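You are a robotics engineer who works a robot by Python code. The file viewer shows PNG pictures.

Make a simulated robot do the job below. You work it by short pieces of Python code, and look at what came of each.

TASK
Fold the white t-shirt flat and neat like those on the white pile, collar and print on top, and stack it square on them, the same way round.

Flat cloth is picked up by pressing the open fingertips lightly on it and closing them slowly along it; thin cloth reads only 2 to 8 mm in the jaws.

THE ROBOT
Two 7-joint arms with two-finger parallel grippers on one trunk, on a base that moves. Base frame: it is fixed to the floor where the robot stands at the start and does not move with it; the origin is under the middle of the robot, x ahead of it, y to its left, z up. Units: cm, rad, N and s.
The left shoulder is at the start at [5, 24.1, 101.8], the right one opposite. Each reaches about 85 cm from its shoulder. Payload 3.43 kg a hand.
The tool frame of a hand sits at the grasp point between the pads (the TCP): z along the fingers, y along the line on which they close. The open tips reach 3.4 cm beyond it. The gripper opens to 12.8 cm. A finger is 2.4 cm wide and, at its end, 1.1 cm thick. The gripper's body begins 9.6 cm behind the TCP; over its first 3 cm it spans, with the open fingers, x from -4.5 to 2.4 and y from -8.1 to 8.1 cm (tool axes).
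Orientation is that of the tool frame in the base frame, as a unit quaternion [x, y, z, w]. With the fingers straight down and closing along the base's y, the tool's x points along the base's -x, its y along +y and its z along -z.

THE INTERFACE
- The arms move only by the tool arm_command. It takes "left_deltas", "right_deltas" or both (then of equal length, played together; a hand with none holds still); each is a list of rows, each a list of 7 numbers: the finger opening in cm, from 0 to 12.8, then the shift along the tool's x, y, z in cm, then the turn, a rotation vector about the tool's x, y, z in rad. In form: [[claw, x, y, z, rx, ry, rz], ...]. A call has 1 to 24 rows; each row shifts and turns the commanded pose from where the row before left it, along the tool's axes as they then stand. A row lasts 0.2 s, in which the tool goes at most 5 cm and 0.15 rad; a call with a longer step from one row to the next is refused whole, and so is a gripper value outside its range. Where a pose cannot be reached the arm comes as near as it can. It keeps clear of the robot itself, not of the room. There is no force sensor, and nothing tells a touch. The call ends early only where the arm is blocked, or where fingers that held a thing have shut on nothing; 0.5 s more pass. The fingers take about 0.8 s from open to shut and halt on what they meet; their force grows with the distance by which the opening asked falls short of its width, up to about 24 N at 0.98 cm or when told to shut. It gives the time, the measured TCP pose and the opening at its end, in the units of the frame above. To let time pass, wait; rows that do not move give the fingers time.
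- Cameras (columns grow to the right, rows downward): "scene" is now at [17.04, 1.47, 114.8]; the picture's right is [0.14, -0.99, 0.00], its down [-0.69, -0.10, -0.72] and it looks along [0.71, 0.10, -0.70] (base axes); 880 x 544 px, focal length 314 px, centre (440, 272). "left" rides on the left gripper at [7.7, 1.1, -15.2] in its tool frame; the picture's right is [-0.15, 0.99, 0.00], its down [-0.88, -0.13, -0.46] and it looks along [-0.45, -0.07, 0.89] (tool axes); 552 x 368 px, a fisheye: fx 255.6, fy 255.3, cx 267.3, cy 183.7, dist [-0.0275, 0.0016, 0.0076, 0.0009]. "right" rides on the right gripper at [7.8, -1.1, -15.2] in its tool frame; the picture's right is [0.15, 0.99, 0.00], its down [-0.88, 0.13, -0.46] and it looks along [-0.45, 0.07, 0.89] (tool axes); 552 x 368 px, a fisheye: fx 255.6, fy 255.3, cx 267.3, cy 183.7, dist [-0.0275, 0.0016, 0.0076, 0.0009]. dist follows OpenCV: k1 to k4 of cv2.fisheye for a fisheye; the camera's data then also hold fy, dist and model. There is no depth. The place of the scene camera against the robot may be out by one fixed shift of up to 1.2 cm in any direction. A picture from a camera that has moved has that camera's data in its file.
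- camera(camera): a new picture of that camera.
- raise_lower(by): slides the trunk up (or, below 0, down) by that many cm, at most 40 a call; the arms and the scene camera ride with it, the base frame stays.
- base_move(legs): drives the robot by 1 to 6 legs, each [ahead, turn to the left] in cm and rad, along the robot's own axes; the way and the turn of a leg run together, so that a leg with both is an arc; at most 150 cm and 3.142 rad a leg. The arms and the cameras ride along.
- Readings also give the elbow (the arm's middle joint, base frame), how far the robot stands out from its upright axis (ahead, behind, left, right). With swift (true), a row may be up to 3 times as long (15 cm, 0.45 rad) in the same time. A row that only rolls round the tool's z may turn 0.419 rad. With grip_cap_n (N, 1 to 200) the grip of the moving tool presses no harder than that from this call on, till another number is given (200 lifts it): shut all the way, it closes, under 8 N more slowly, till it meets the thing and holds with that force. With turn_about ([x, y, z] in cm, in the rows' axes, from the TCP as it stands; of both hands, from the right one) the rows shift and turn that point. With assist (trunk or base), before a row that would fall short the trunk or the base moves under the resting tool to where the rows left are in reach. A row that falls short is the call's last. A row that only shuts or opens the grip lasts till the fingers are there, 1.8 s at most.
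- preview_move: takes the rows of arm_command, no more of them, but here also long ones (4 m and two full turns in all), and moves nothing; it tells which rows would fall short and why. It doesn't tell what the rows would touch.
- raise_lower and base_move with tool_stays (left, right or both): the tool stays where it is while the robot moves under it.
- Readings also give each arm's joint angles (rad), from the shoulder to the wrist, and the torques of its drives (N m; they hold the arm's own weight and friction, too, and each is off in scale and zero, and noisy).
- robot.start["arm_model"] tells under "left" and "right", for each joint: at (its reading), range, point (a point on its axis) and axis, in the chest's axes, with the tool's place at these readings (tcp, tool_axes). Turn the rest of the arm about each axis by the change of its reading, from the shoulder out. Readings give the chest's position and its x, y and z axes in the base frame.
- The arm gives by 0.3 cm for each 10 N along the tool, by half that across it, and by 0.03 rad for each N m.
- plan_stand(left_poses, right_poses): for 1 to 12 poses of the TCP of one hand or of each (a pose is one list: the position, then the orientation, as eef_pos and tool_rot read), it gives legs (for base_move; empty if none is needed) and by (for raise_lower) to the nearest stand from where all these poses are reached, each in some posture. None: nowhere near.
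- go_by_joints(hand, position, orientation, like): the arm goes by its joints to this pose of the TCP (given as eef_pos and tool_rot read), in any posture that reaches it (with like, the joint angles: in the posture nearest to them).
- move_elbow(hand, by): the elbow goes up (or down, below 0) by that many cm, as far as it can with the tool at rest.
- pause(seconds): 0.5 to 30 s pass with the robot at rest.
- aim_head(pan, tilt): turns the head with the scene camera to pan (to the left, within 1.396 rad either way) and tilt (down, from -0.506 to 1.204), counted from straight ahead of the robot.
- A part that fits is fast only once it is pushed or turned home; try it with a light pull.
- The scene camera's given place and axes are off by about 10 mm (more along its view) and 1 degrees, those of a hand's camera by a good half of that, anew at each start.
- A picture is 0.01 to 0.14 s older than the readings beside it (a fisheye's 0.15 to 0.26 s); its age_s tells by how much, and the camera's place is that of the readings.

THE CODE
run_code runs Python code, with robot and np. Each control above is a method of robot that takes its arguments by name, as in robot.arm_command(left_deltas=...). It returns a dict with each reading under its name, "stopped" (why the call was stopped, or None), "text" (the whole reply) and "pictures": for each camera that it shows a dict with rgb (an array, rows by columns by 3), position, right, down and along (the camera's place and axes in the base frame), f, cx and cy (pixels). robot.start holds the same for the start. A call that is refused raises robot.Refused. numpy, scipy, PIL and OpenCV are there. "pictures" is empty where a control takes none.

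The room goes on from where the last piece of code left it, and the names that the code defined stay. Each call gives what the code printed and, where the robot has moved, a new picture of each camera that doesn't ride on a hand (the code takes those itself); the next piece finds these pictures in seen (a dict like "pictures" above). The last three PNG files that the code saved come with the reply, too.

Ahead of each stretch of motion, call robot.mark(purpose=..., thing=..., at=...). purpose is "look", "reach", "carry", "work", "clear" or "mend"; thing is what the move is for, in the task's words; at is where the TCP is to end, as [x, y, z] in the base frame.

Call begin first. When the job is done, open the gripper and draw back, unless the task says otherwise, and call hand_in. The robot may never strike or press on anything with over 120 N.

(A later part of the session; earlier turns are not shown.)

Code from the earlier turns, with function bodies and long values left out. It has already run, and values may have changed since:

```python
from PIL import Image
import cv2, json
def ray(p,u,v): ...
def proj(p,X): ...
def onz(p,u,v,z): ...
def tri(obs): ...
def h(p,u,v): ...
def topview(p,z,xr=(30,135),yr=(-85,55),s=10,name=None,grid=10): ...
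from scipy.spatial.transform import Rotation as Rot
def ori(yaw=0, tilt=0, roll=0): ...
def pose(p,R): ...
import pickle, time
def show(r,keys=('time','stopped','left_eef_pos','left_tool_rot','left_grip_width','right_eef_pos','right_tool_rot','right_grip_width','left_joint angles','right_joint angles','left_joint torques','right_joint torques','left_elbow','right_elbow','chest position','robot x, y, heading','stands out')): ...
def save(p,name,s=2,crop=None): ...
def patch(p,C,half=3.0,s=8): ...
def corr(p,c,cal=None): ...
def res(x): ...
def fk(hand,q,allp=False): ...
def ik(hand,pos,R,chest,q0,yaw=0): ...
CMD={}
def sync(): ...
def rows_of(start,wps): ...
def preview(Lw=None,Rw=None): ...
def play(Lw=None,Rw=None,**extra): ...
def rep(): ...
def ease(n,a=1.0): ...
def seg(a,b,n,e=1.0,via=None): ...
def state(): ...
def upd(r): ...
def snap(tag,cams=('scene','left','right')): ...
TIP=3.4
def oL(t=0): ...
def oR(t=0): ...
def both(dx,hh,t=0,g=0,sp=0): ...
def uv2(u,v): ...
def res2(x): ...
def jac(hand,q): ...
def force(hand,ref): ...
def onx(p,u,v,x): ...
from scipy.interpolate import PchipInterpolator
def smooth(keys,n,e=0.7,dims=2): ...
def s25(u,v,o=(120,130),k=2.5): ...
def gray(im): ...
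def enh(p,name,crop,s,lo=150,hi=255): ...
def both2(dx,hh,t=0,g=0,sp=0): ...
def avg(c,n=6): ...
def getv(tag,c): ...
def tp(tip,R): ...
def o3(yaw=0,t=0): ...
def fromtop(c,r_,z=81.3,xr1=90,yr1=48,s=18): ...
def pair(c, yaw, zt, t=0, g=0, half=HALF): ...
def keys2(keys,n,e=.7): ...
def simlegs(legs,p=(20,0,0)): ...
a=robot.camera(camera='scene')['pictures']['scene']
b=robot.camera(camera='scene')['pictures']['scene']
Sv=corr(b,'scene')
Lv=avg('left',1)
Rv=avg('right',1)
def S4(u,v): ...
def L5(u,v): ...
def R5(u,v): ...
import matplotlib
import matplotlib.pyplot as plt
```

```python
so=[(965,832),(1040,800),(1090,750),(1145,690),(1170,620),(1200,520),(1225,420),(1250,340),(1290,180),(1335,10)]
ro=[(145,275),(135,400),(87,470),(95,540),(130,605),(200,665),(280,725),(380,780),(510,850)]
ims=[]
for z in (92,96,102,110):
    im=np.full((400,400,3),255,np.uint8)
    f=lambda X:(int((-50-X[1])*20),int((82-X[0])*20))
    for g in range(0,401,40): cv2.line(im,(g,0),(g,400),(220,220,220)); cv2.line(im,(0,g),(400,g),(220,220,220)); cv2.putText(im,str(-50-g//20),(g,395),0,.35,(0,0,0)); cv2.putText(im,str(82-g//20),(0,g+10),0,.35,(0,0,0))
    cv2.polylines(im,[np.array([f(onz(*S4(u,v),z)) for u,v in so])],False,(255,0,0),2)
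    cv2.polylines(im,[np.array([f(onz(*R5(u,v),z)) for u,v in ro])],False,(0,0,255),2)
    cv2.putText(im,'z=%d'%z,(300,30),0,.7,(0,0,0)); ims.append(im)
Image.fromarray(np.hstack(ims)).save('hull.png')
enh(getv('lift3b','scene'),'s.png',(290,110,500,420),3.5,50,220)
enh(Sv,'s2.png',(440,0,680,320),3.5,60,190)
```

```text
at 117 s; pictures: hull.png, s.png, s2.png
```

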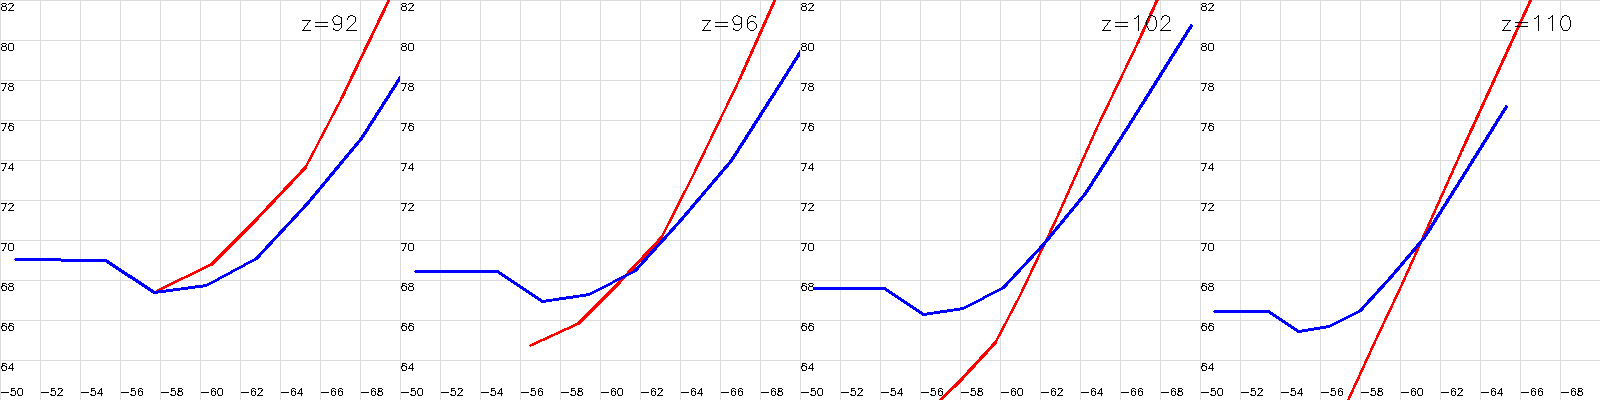

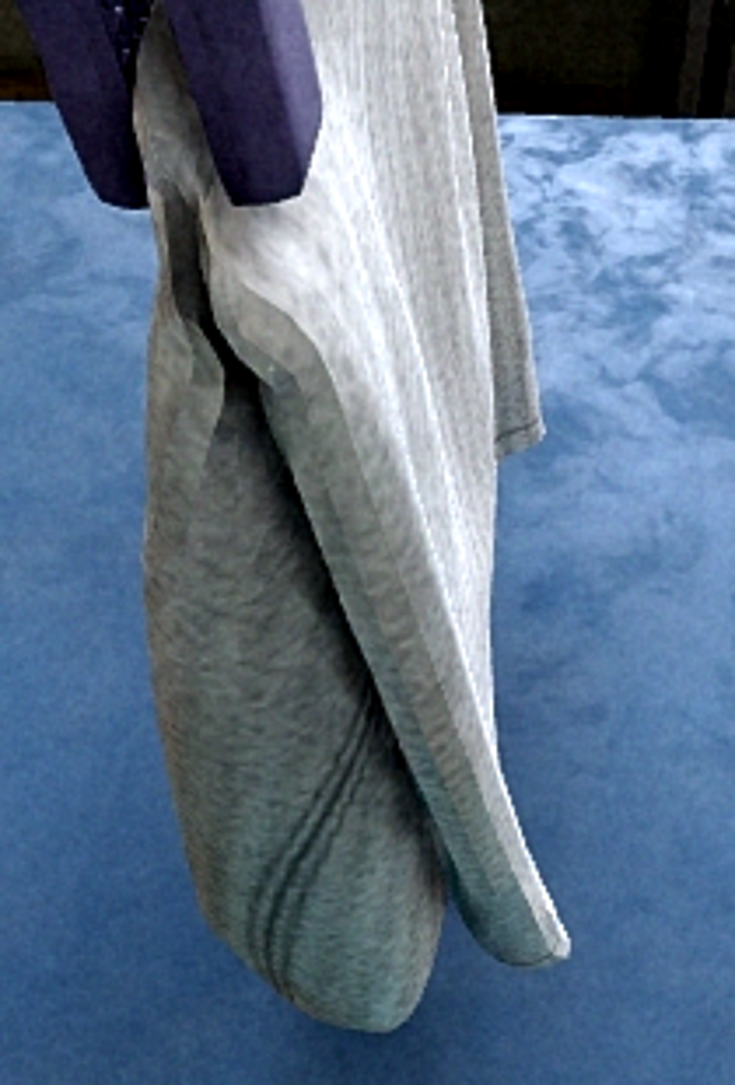

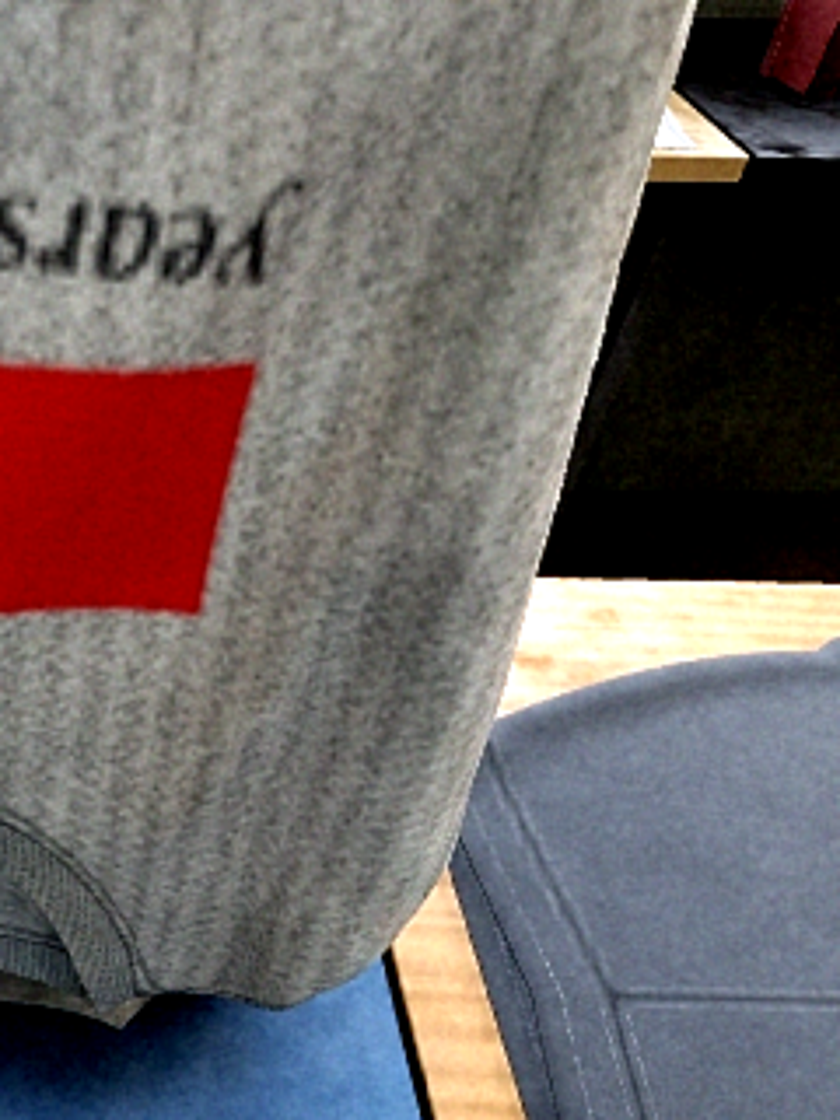

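```python
H=11.45
start=(72.98,-47.0,90.8,122.44,32,H)
Lw,Rw=keys2([start,(73,-47.5,90.3,117.2,32,H),(79,-47.6,90,115.6,33,H),(87,-47.5,90,111.5,34,H),(92,-47.4,90,107,35,H)],22,.9)
pr=preview(Lw,Rw)
if 'every row is in reach' in pr['text']:
    robot.mark(purpose='carry',thing='white t-shirt (onto the white pile)',at=[105,-35.8,91.8])
    play(Lw,Rw); rep()
    V=snap('lay3a'); save(V['left'],'l.png'); save(V['right'],'r.png'); save(V['scene'],'s.png',4,(280,60,620,330))
```

```text
every row is in reach
left pos [ 90.22 -35.89 109.8 ] err [-0.07  0.02  0.01] roterr(deg) [ 0.21  0.1  -0.01] grip 0.76
   q [2.288, 0.346, -2.169, 1.482, -1.396, 1.025, 2.618] tau [16.08, 1.69, 3.97, -4.06, -0.57, -0.24, 0.0] elbow [56.5, -13.9, 133.4]
right pos [ 89.78 -58.82 109.8 ] err [-0.03 -0.01  0.01] roterr(deg) [ 0.08  0.28 -0.13] grip 0.64
   q [2.042, 0.44, -1.789, 1.482, -1.674, 1.29, -0.494] tau [13.37, 0.12, 6.32, -2.22, -0.54, -0.22, -0.12] elbow [58.3, -82.5, 127.4]
t 122.1 chest [27.86, -46.55, 114.71]
at 122 s; pictures: scene, l.png, r.png, s.png
```

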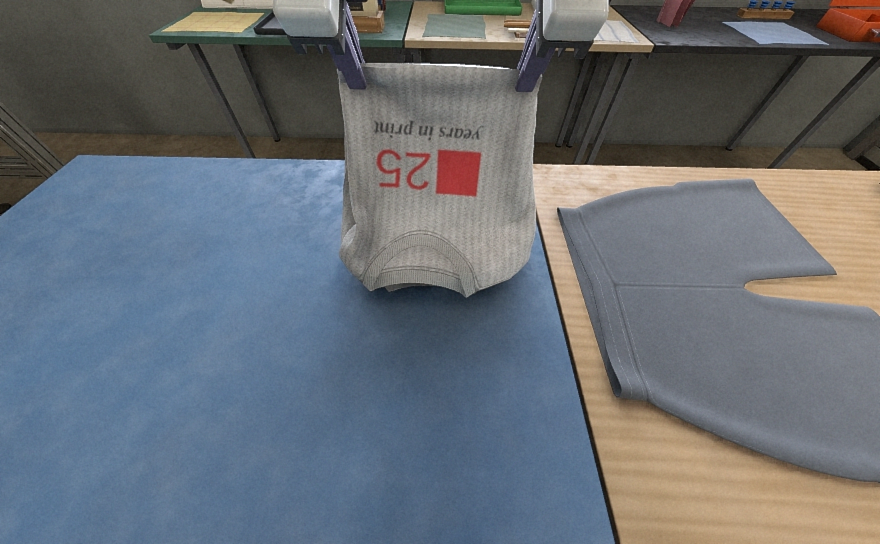

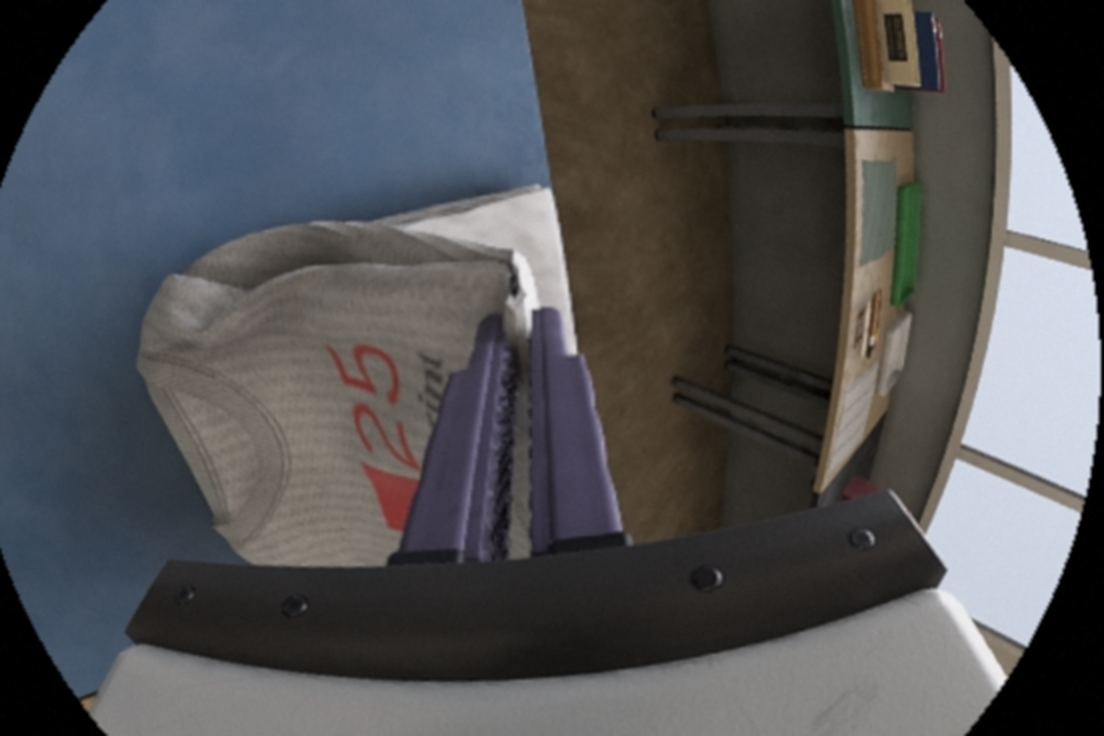

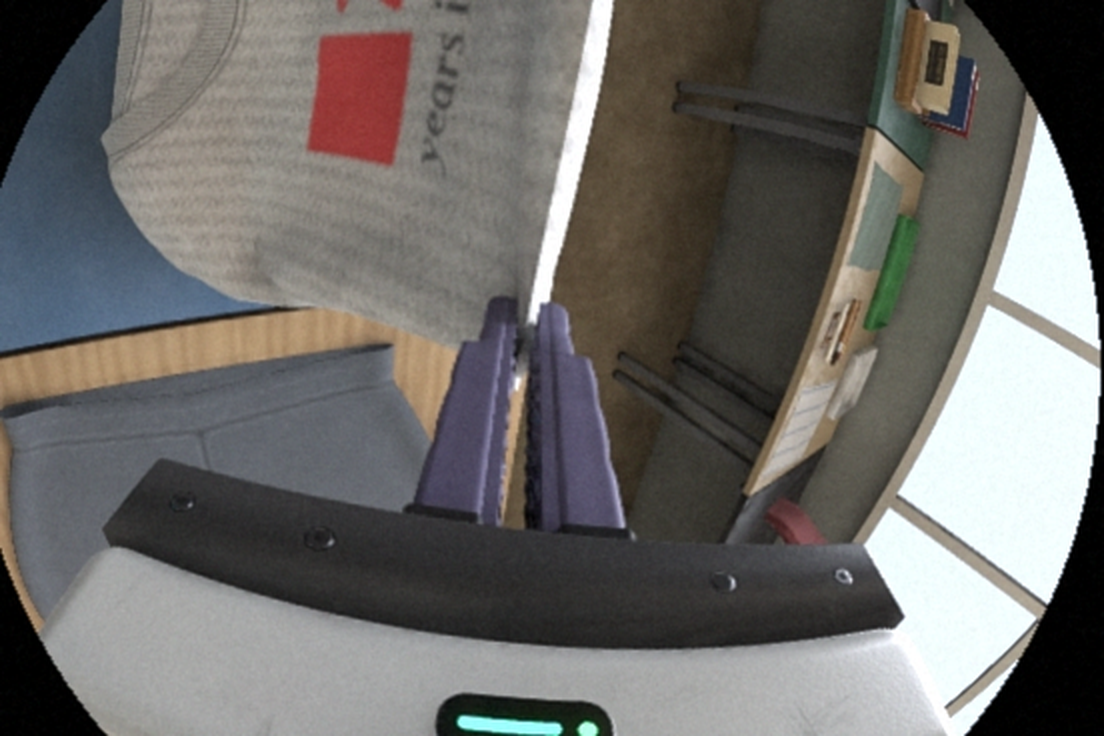

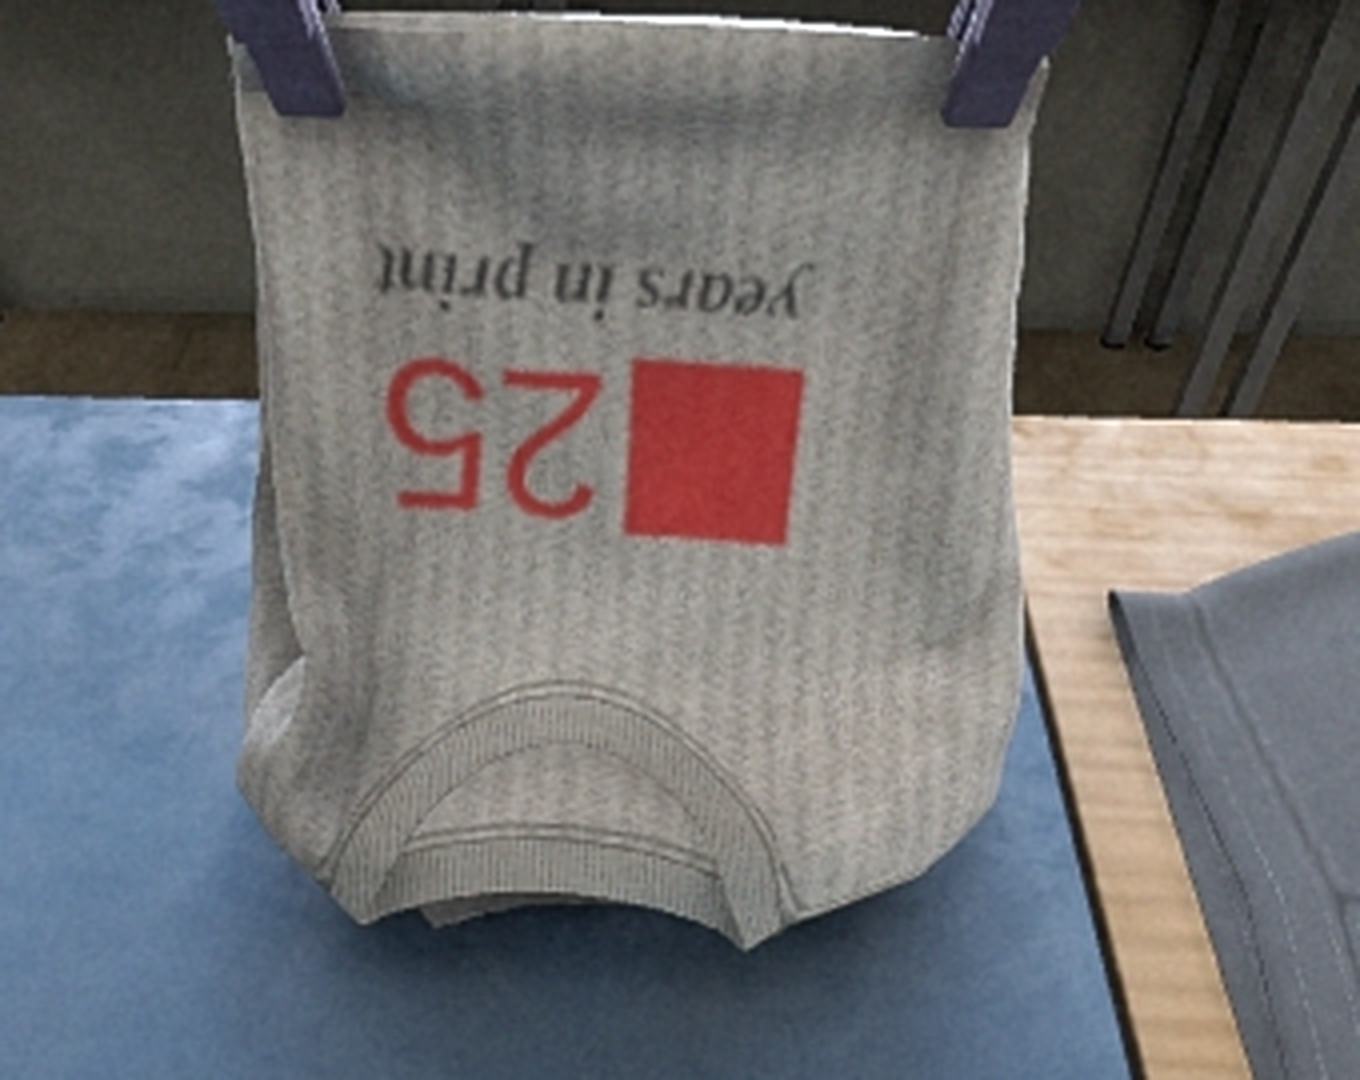

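```python
Sv=corr(V['scene'],'scene'); Lv=corr(V['left'],'left'); Rv=corr(V['right'],'right')
def S4(u,v): return (Sv,280+u/4-.4,60+v/4-.4)
print('colR',tri([S4(748,950),h(Rv,100,140),h(Lv,213,526)]))
print('colL',tri([S4(362,925),h(Lv,136,362)]))
print('shL',tri([S4(238,778),h(Lv,166,276)]))
print('sq',tri([S4(786,546),h(Rv,307,150)]),tri([S4(805,372),h(Rv,392,166)]))
for z in (86,88,90,92):
    print(z,'S right',[onz(*S4(u,v),z)[:2] for u,v in((920,875),(1000,790),(1022,680))],'R',[onz(*h(Rv,u,v),z)[:2] for u,v in((160,252),(240,298),(300,308))])
    print('   left',[onz(*S4(u,v),z)[:2] for u,v in((238,778),(250,600))],[onz(*h(Lv,u,v),z)[:2] for u,v in((166,276),(250,232),(320,221))])
topview(Sv,88,name='top.png',xr=(65,120),yr=(-72,-22),s=16,grid=5);
```

```text
colR (array([ 71.77, -51.85,  83.25]), [0.12, 0.03, 0.1])
colL (array([ 72.75, -36.19,  83.38]), [0.04, 0.04])
shL (array([ 77.97, -30.97,  86.37]), [0.02, 0.02])
sq (array([ 86.01, -53.43,  91.88]), [0.01, 0.01]) (array([ 89.28, -53.83,  97.79]), [0.0, 0.0])
86 S right [array([ 73.42, -58.36]), array([ 77.79, -62.28]), array([ 84.18, -64.4 ])] R [array([ 76.31, -59.92]), array([ 81.96, -64.15]), array([ 86.54, -65.62])]
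   left [array([ 78.29, -30.84]), array([ 89.19, -29.32])] [array([ 77.91, -30.99]), array([ 84.65, -30.4 ]), array([ 89.75, -31.38])]
88 S right [array([ 71.94, -57.78]), array([ 76.09, -61.5 ]), array([ 82.17, -63.51])] R [array([ 76.55, -59.41]), array([ 81.89, -63.41]), array([ 86.21, -64.8 ])]
   left [array([ 76.57, -31.65]), array([ 86.92, -30.21])] [array([ 78.19, -30.83]), array([ 84.57, -30.27]), array([ 89.39, -31.19])]
90 S right [array([ 70.47, -57.2 ]), array([ 74.4 , -60.72]), array([ 80.15, -62.63])] R [array([ 76.8 , -58.91]), array([ 81.82, -62.67]), array([ 85.89, -63.98])]
   left [array([ 74.85, -32.46]), array([ 84.65, -31.1 ])] [array([ 78.47, -30.67]), array([ 84.48, -30.14]), array([ 89.03, -31.01])]
92 S right [array([ 69.  , -56.62]), array([ 72.7 , -59.94]), array([ 78.13, -61.74])] R [array([ 77.04, -58.41]), array([ 81.75, -61.93]), array([ 85.56, -63.16])]
   left [array([ 73.13, -33.28]), array([ 82.38, -31.99])] [array([ 78.75, -30.5 ]), array([ 84.4 , -30.01]), array([ 88.67, -30.83])]
at 122 s; pictures: top.png
```

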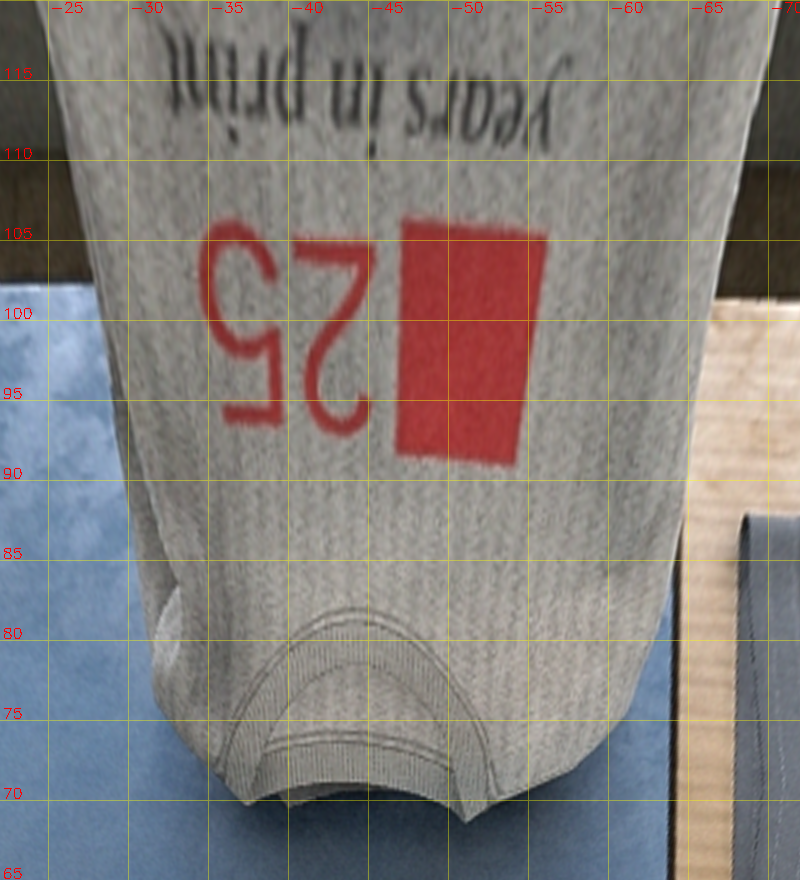

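```python
def hang(c,psi,beta,t,half=11.4,g=0,rollR=1.0,rollL=1.0):
    Z=Rot.from_rotvec([0,0,np.radians(psi)])
    out=[]
    d=(Z*Rot.from_rotvec([-np.radians(beta),0,0])).apply([0,1,0])
    for s,k in((1,rollL),(-1,rollR)):
        R=Z*Rot.from_rotvec([-np.radians(beta*k),0,0])*ori(-90,t)
        out.append((tp(np.array(c,float)+s*half*d,R),R,g))
    return out
a,b=hang([92,-47.4,107],-1.2,0,35,11.45)
print(a[0]-CMD['left'][0],b[0]-CMD['right'][0],(a[1]*CMD['left'][1].inv()).magnitude())
def keys3(keys,n,e=.8,**kw):
    keys=np.array(keys,float); w=np.array([1,1,1,.3,.3,.2])
    d=np.r_[0,np.cumsum(np.linalg.norm(np.diff(keys*w,axis=0),axis=1))]
    P_=PchipInterpolator(d/d[-1],keys)(np.minimum(ease(n,e),1))
    K=[hang(k[:3],k[3],k[4],k[5],**kw) for k in P_]
    return [k[0] for k in K],[k[1] for k in K]
for ps in (-1.2,-15,-25):
  for rr in (1.0,0.6):
    Lw,Rw=keys3([(92,-47.4,107,-1.2,0,35),(86,-45.5,112,ps*.3,12,35),(79,-43,118,ps*.7,25,35),(74,-41,122.5,ps,36,35)],12,0,rollR=rr)
    print(ps,rr); preview(Lw,Rw)
```

```text
[ 0.  0. -0.] [ 0.  0. -0.] 2.15441202326139e-16
-1.2 1.0
every row is in reach
-1.2 0.6
every row is in reach
-15 1.0
right hand would fall short: row 11, 12 (row 11: the arm would meet the robot's body; short by 0.6 cm and 0.017 rad; no clear posture reaches the last pose from here; it does with the tool turned by [0.227, 0.035, 0.122] rad about the base axes; with assist the robot looks for a place from which the rows are in reach)
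-15 0.6
every row is in reach
-25 1.0
right hand would fall short: row 11, 12 (row 11: the arm would meet the robot's body; short by 2.4 cm and 0.07 rad; no clear posture reaches the last pose from here; it does with the tool turned by [0.471, -0.017, 0.244] rad about the base axes; with assist the robot looks for a place from which the rows are in reach)
-25 0.6
right hand would fall short: row 12 (row 12: the arm would meet the robot's body; short by 2.4 cm and 0.052 rad; no clear posture reaches the last pose from here; it does with the tool turned by [0.209, -0.035, 0.14] rad about the base axes; with assist the robot looks for a place from which the rows are in reach)
at 122 s; pictures: scene
```

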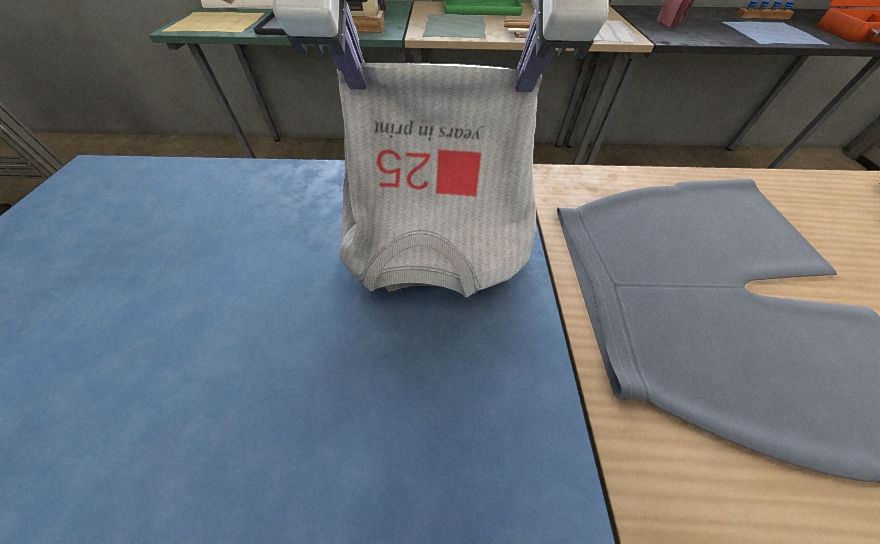

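```python
Lw,Rw=keys3([(92,-47.4,107,-1.2,0,35),(85,-47,113.5,-2,4,35),(77.5,-45.5,120,-4,15,35),(74,-44,123.5,-6,31,35)],22,.9)
pr=preview(Lw,Rw)
if 'every row is in reach' in pr['text']:
    robot.mark(purpose='mend',thing='white t-shirt (right sleeve flap that swung out)',at=list(Rw[-1][0]))
    play(Lw,Rw); rep()
    time.sleep(1.5)
    V=snap('tilt1'); save(V['left'],'l.png'); save(V['right'],'r.png'); save(V['scene'],'s.png',3,(250,0,750,330))
```

```text
every row is in reach
left pos [ 73.16 -32.67 120.11] err [-0.07 -0.02  0.09] roterr(deg) [0.24 0.1  0.18] grip 0.74
   q [2.595, 0.998, -1.988, 2.042, -1.124, 1.002, 2.697] tau [9.52, -4.54, 4.57, -4.35, -0.22, -0.64, -0.08] elbow [43.8, 2.4, 129.9]
right pos [ 71.12 -52.11 131.77] err [-0.07 -0.02  0.01] roterr(deg) [ 0.06  0.07 -0.13] grip 0.64
   q [2.688, -0.045, -1.857, 1.229, -1.218, 1.92, -0.668] tau [7.65, 5.61, 2.85, -4.86, -0.78, 0.18, -0.17] elbow [46.6, -67.6, 142.1]
t 127.2 chest [27.87, -46.55, 114.64]
at 128 s; pictures: scene, l.png, r.png, s.png
```

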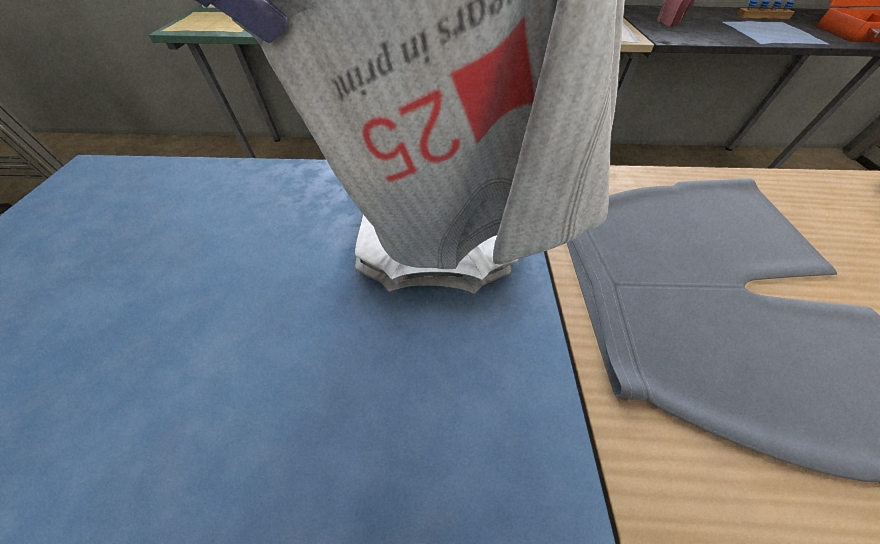

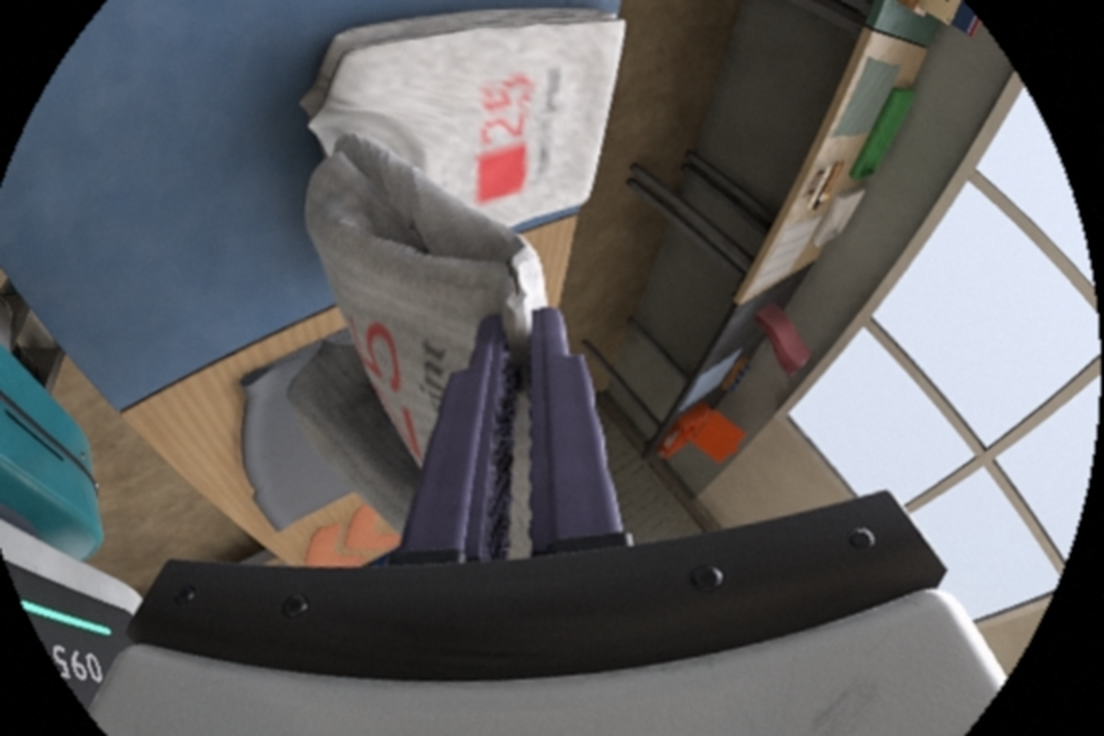

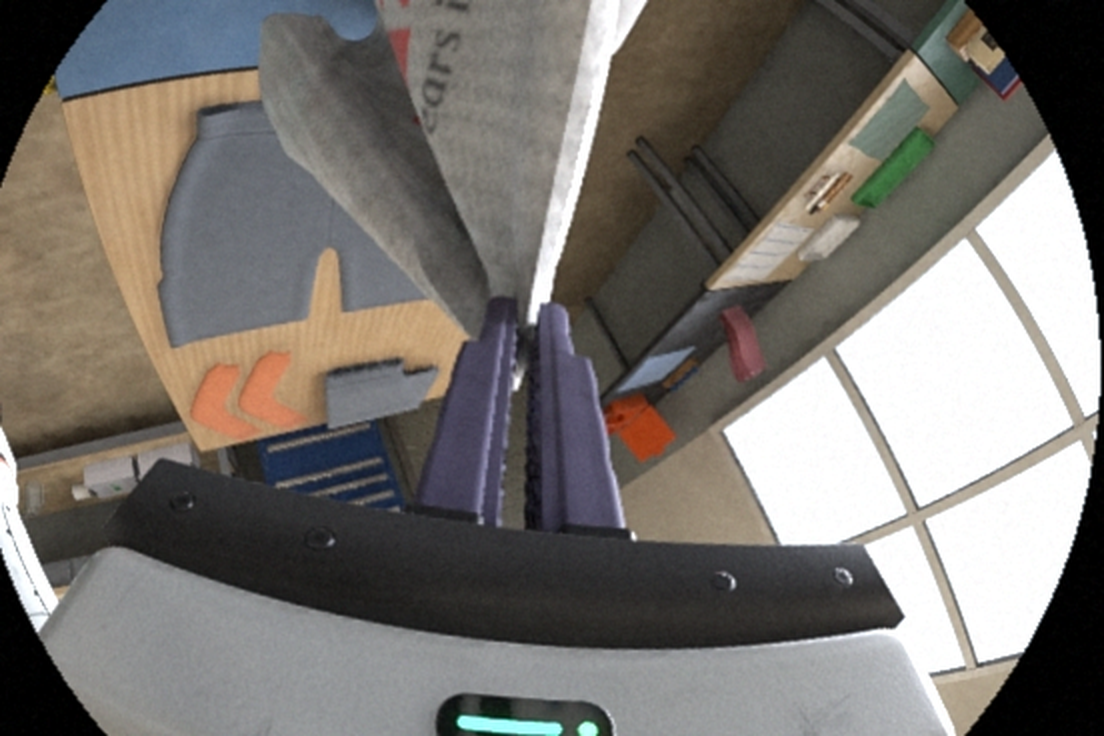

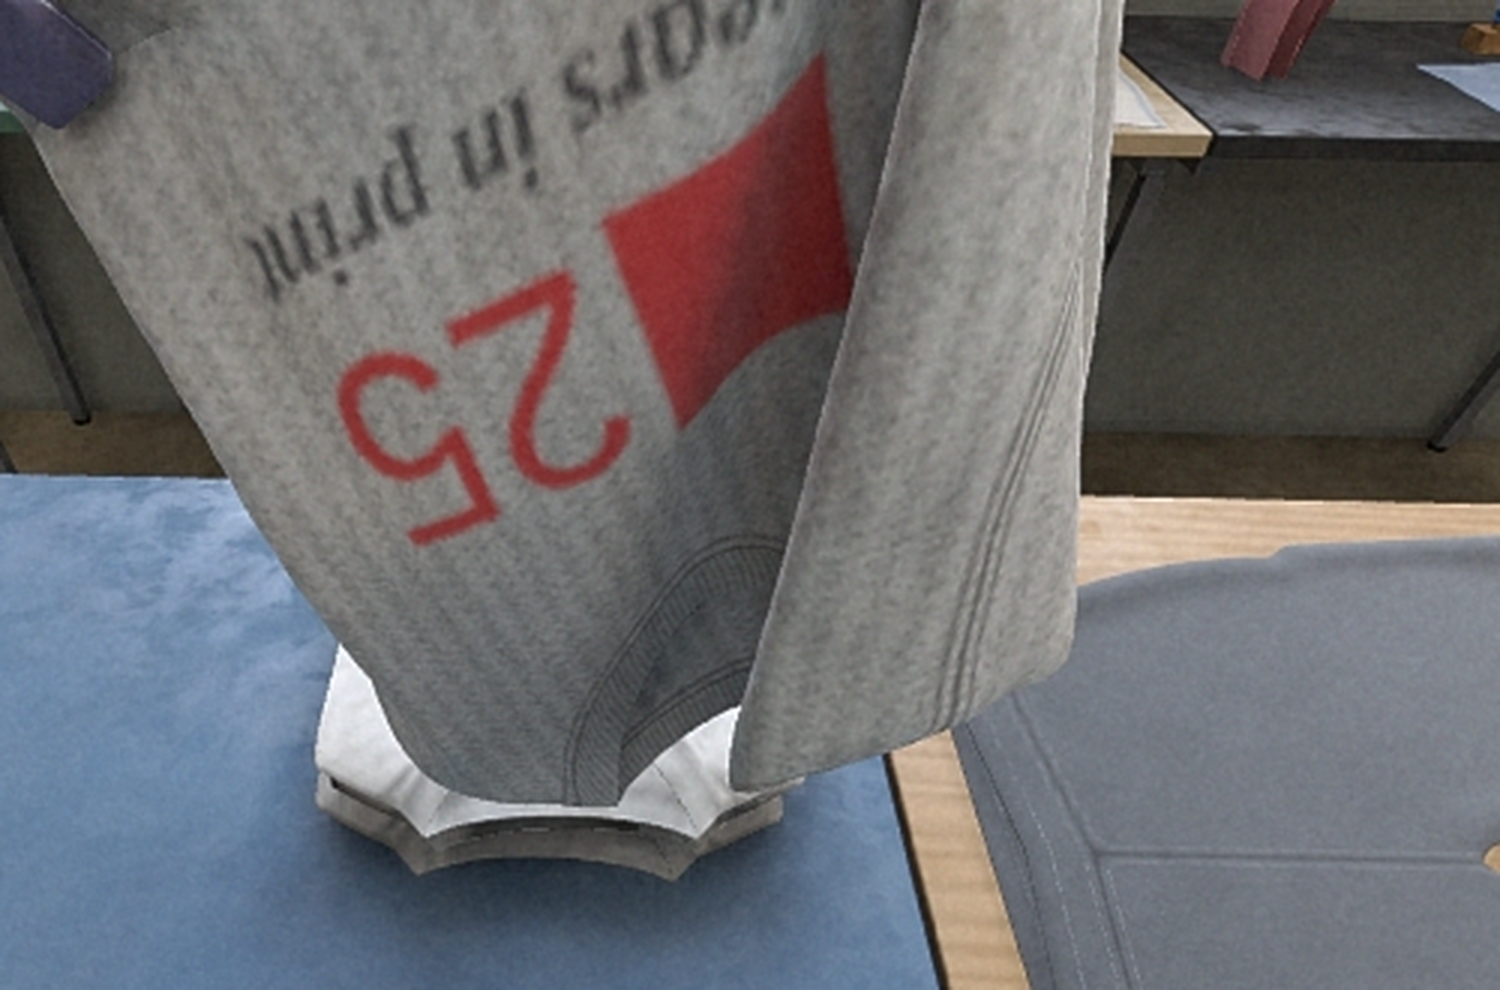

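```python
Lw,Rw=keys3([(74,-44,123.5,-6,31,35),(73,-46,123,-3,12,33),(72.5,-47.5,122.5,-1.2,-3,32)],13,1.0)
pr=preview(Lw,Rw)
if 'every row is in reach' in pr['text']:
    robot.mark(purpose='mend',thing='white t-shirt (level it again)',at=list(Rw[-1][0]))
    play(Lw,Rw); rep()
    time.sleep(2.0)
    V=snap('level2'); save(V['left'],'l.png'); save(V['right'],'r.png'); save(V['scene'],'s.png',3,(220,0,720,330))
```

```text
every row is in reach
left pos [ 70.86 -36.26 126.  ] err [-0.07 -0.03  0.02] roterr(deg) [ 0.13  0.08 -0.01] grip 0.76
   q [2.756, 0.454, -1.946, 1.723, -1.047, 1.473, 2.662] tau [8.43, 0.36, 2.89, -5.32, -0.65, -0.24, -0.05] elbow [44.8, -10.8, 141.0]
right pos [ 70.44 -59.01 124.8 ] err [-0.02 -0.01  0.02] roterr(deg) [ 0.13  0.08 -0.01] grip 0.64
   q [2.609, 0.592, -1.778, 1.806, -1.152, 1.511, -0.367] tau [6.57, -1.92, 4.67, -5.21, -0.46, -0.12, -0.14] elbow [46.3, -86.6, 137.6]
t 131.2 chest [27.87, -46.54, 114.68]
at 131 s; pictures: scene, l.png, r.png, s.png
```

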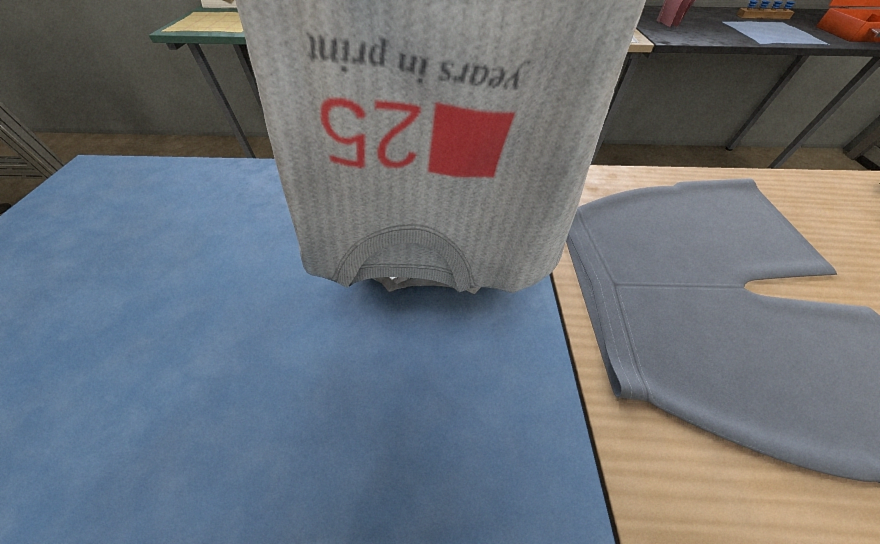

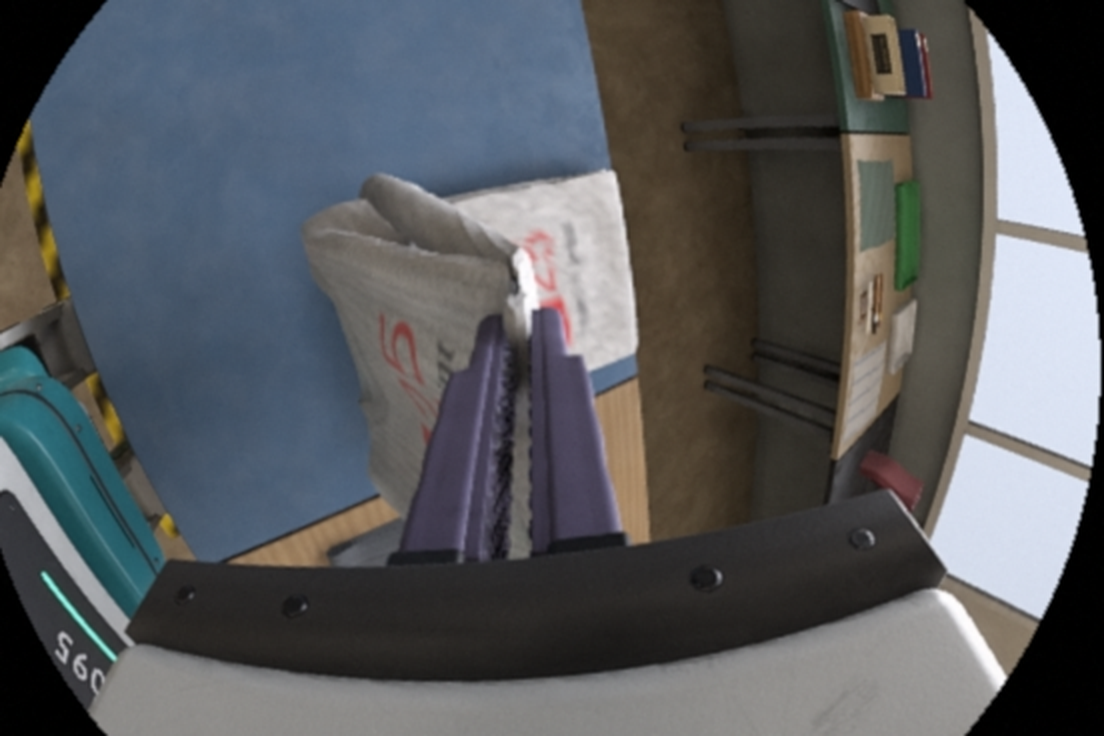

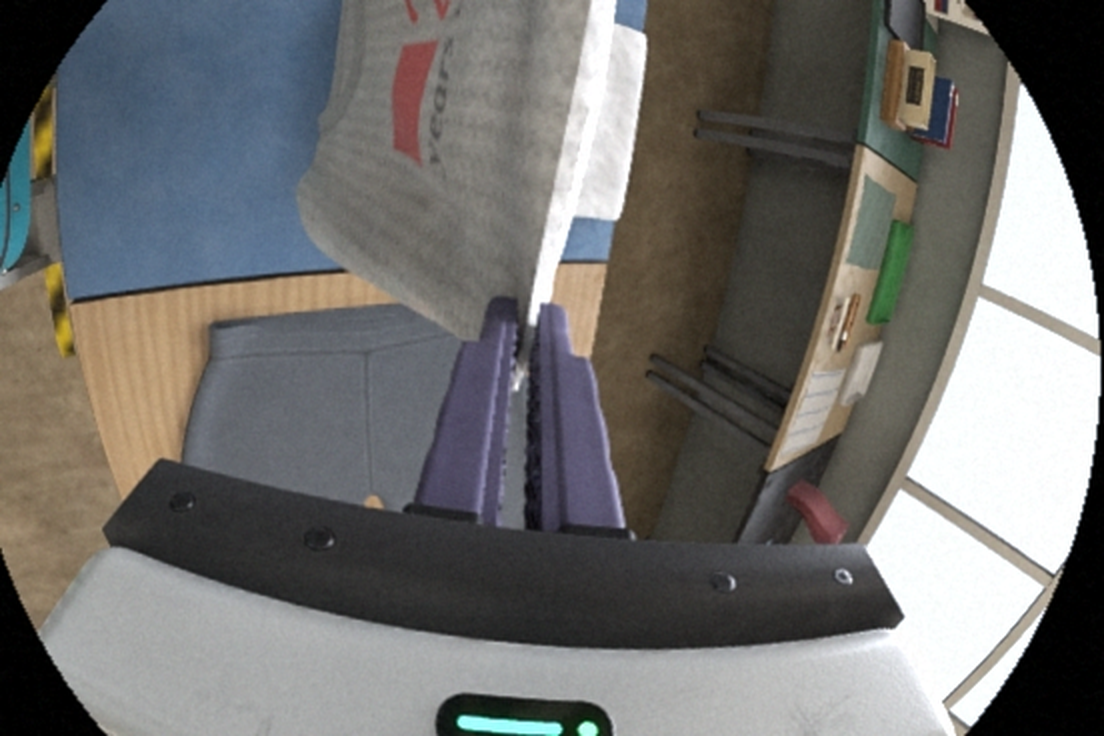

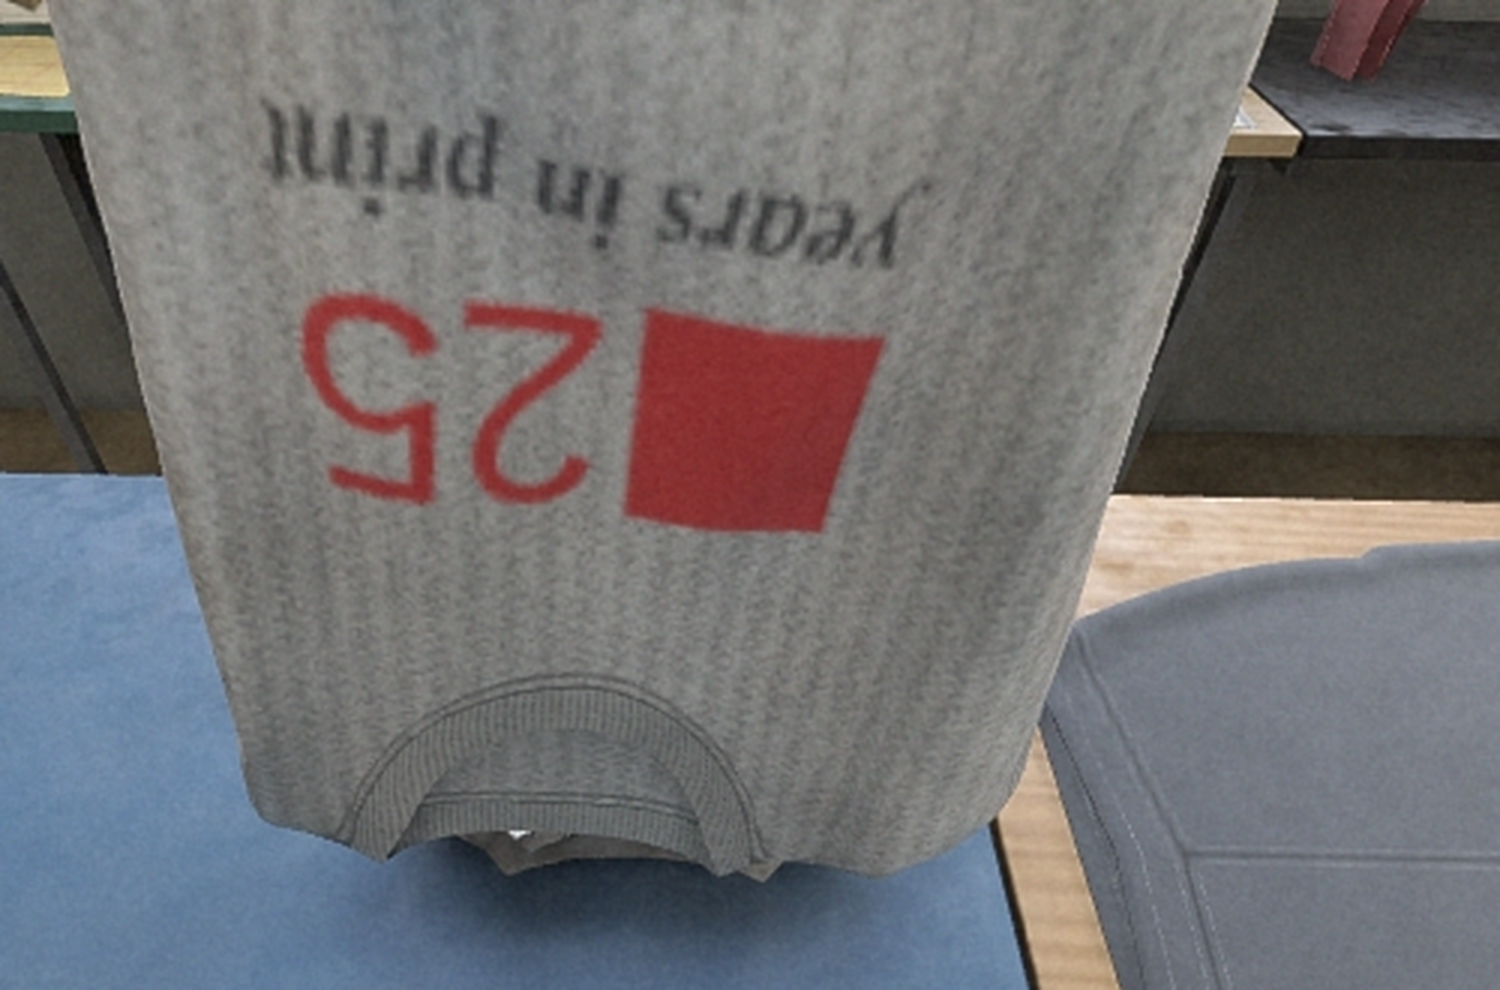

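```python
Lw,Rw=keys3([(72.5,-47.5,122.5,-1.2,-3,32),(74.5,-47.3,119.8,-1.2,3,32),(75.5,-47.2,117.3,-1.2,4,32),(80.5,-47.2,115.6,-1,4,33),(87.5,-47.2,110.8,-.3,3.8,34),(94.5,-47.2,103.3,.7,3.2,35),(100,-47.2,95.5,2,2,36),(103.5,-47.2,90.3,2.8,0,37)],30,.7)
pr=preview(Lw[1::2],Rw[1::2])
if 'every row is in reach' in pr['text']:
    robot.mark(purpose='carry',thing='white t-shirt (onto the white pile)',at=list(Lw[-1][0]))
    play(Lw[:24],Rw[:24]); play(Lw[24:],Rw[24:]); rep()
    V=snap('lay3b'); save(V['left'],'l.png'); save(V['right'],'r.png'); save(V['scene'],'s.png',6,(320,110,580,320))
```

```text
every row is in reach
left pos [100.74 -35.83  93.03] err [-0.16  0.08  0.01] roterr(deg) [-0.15 -0.13 -0.29] grip 0.74
   q [1.806, 0.173, -2.178, 1.021, -1.642, 0.824, 2.632] tau [19.04, 1.33, 3.86, -3.3, -0.54, -0.28, -0.07] elbow [63.5, -19.2, 120.7]
right pos [101.93 -58.66  93.09] err [-0.08  0.03  0.07] roterr(deg) [0.07 0.05 0.04] grip 0.64
   q [1.731, 0.185, -2.054, 0.918, -1.625, 0.815, -0.756] tau [16.29, 0.44, 4.56, -2.62, -0.34, -0.45, -0.11] elbow [63.0, -75.1, 118.6]
t 139.3 chest [27.86, -46.55, 114.59]
at 139 s; pictures: scene, l.png, r.png, s.png
```

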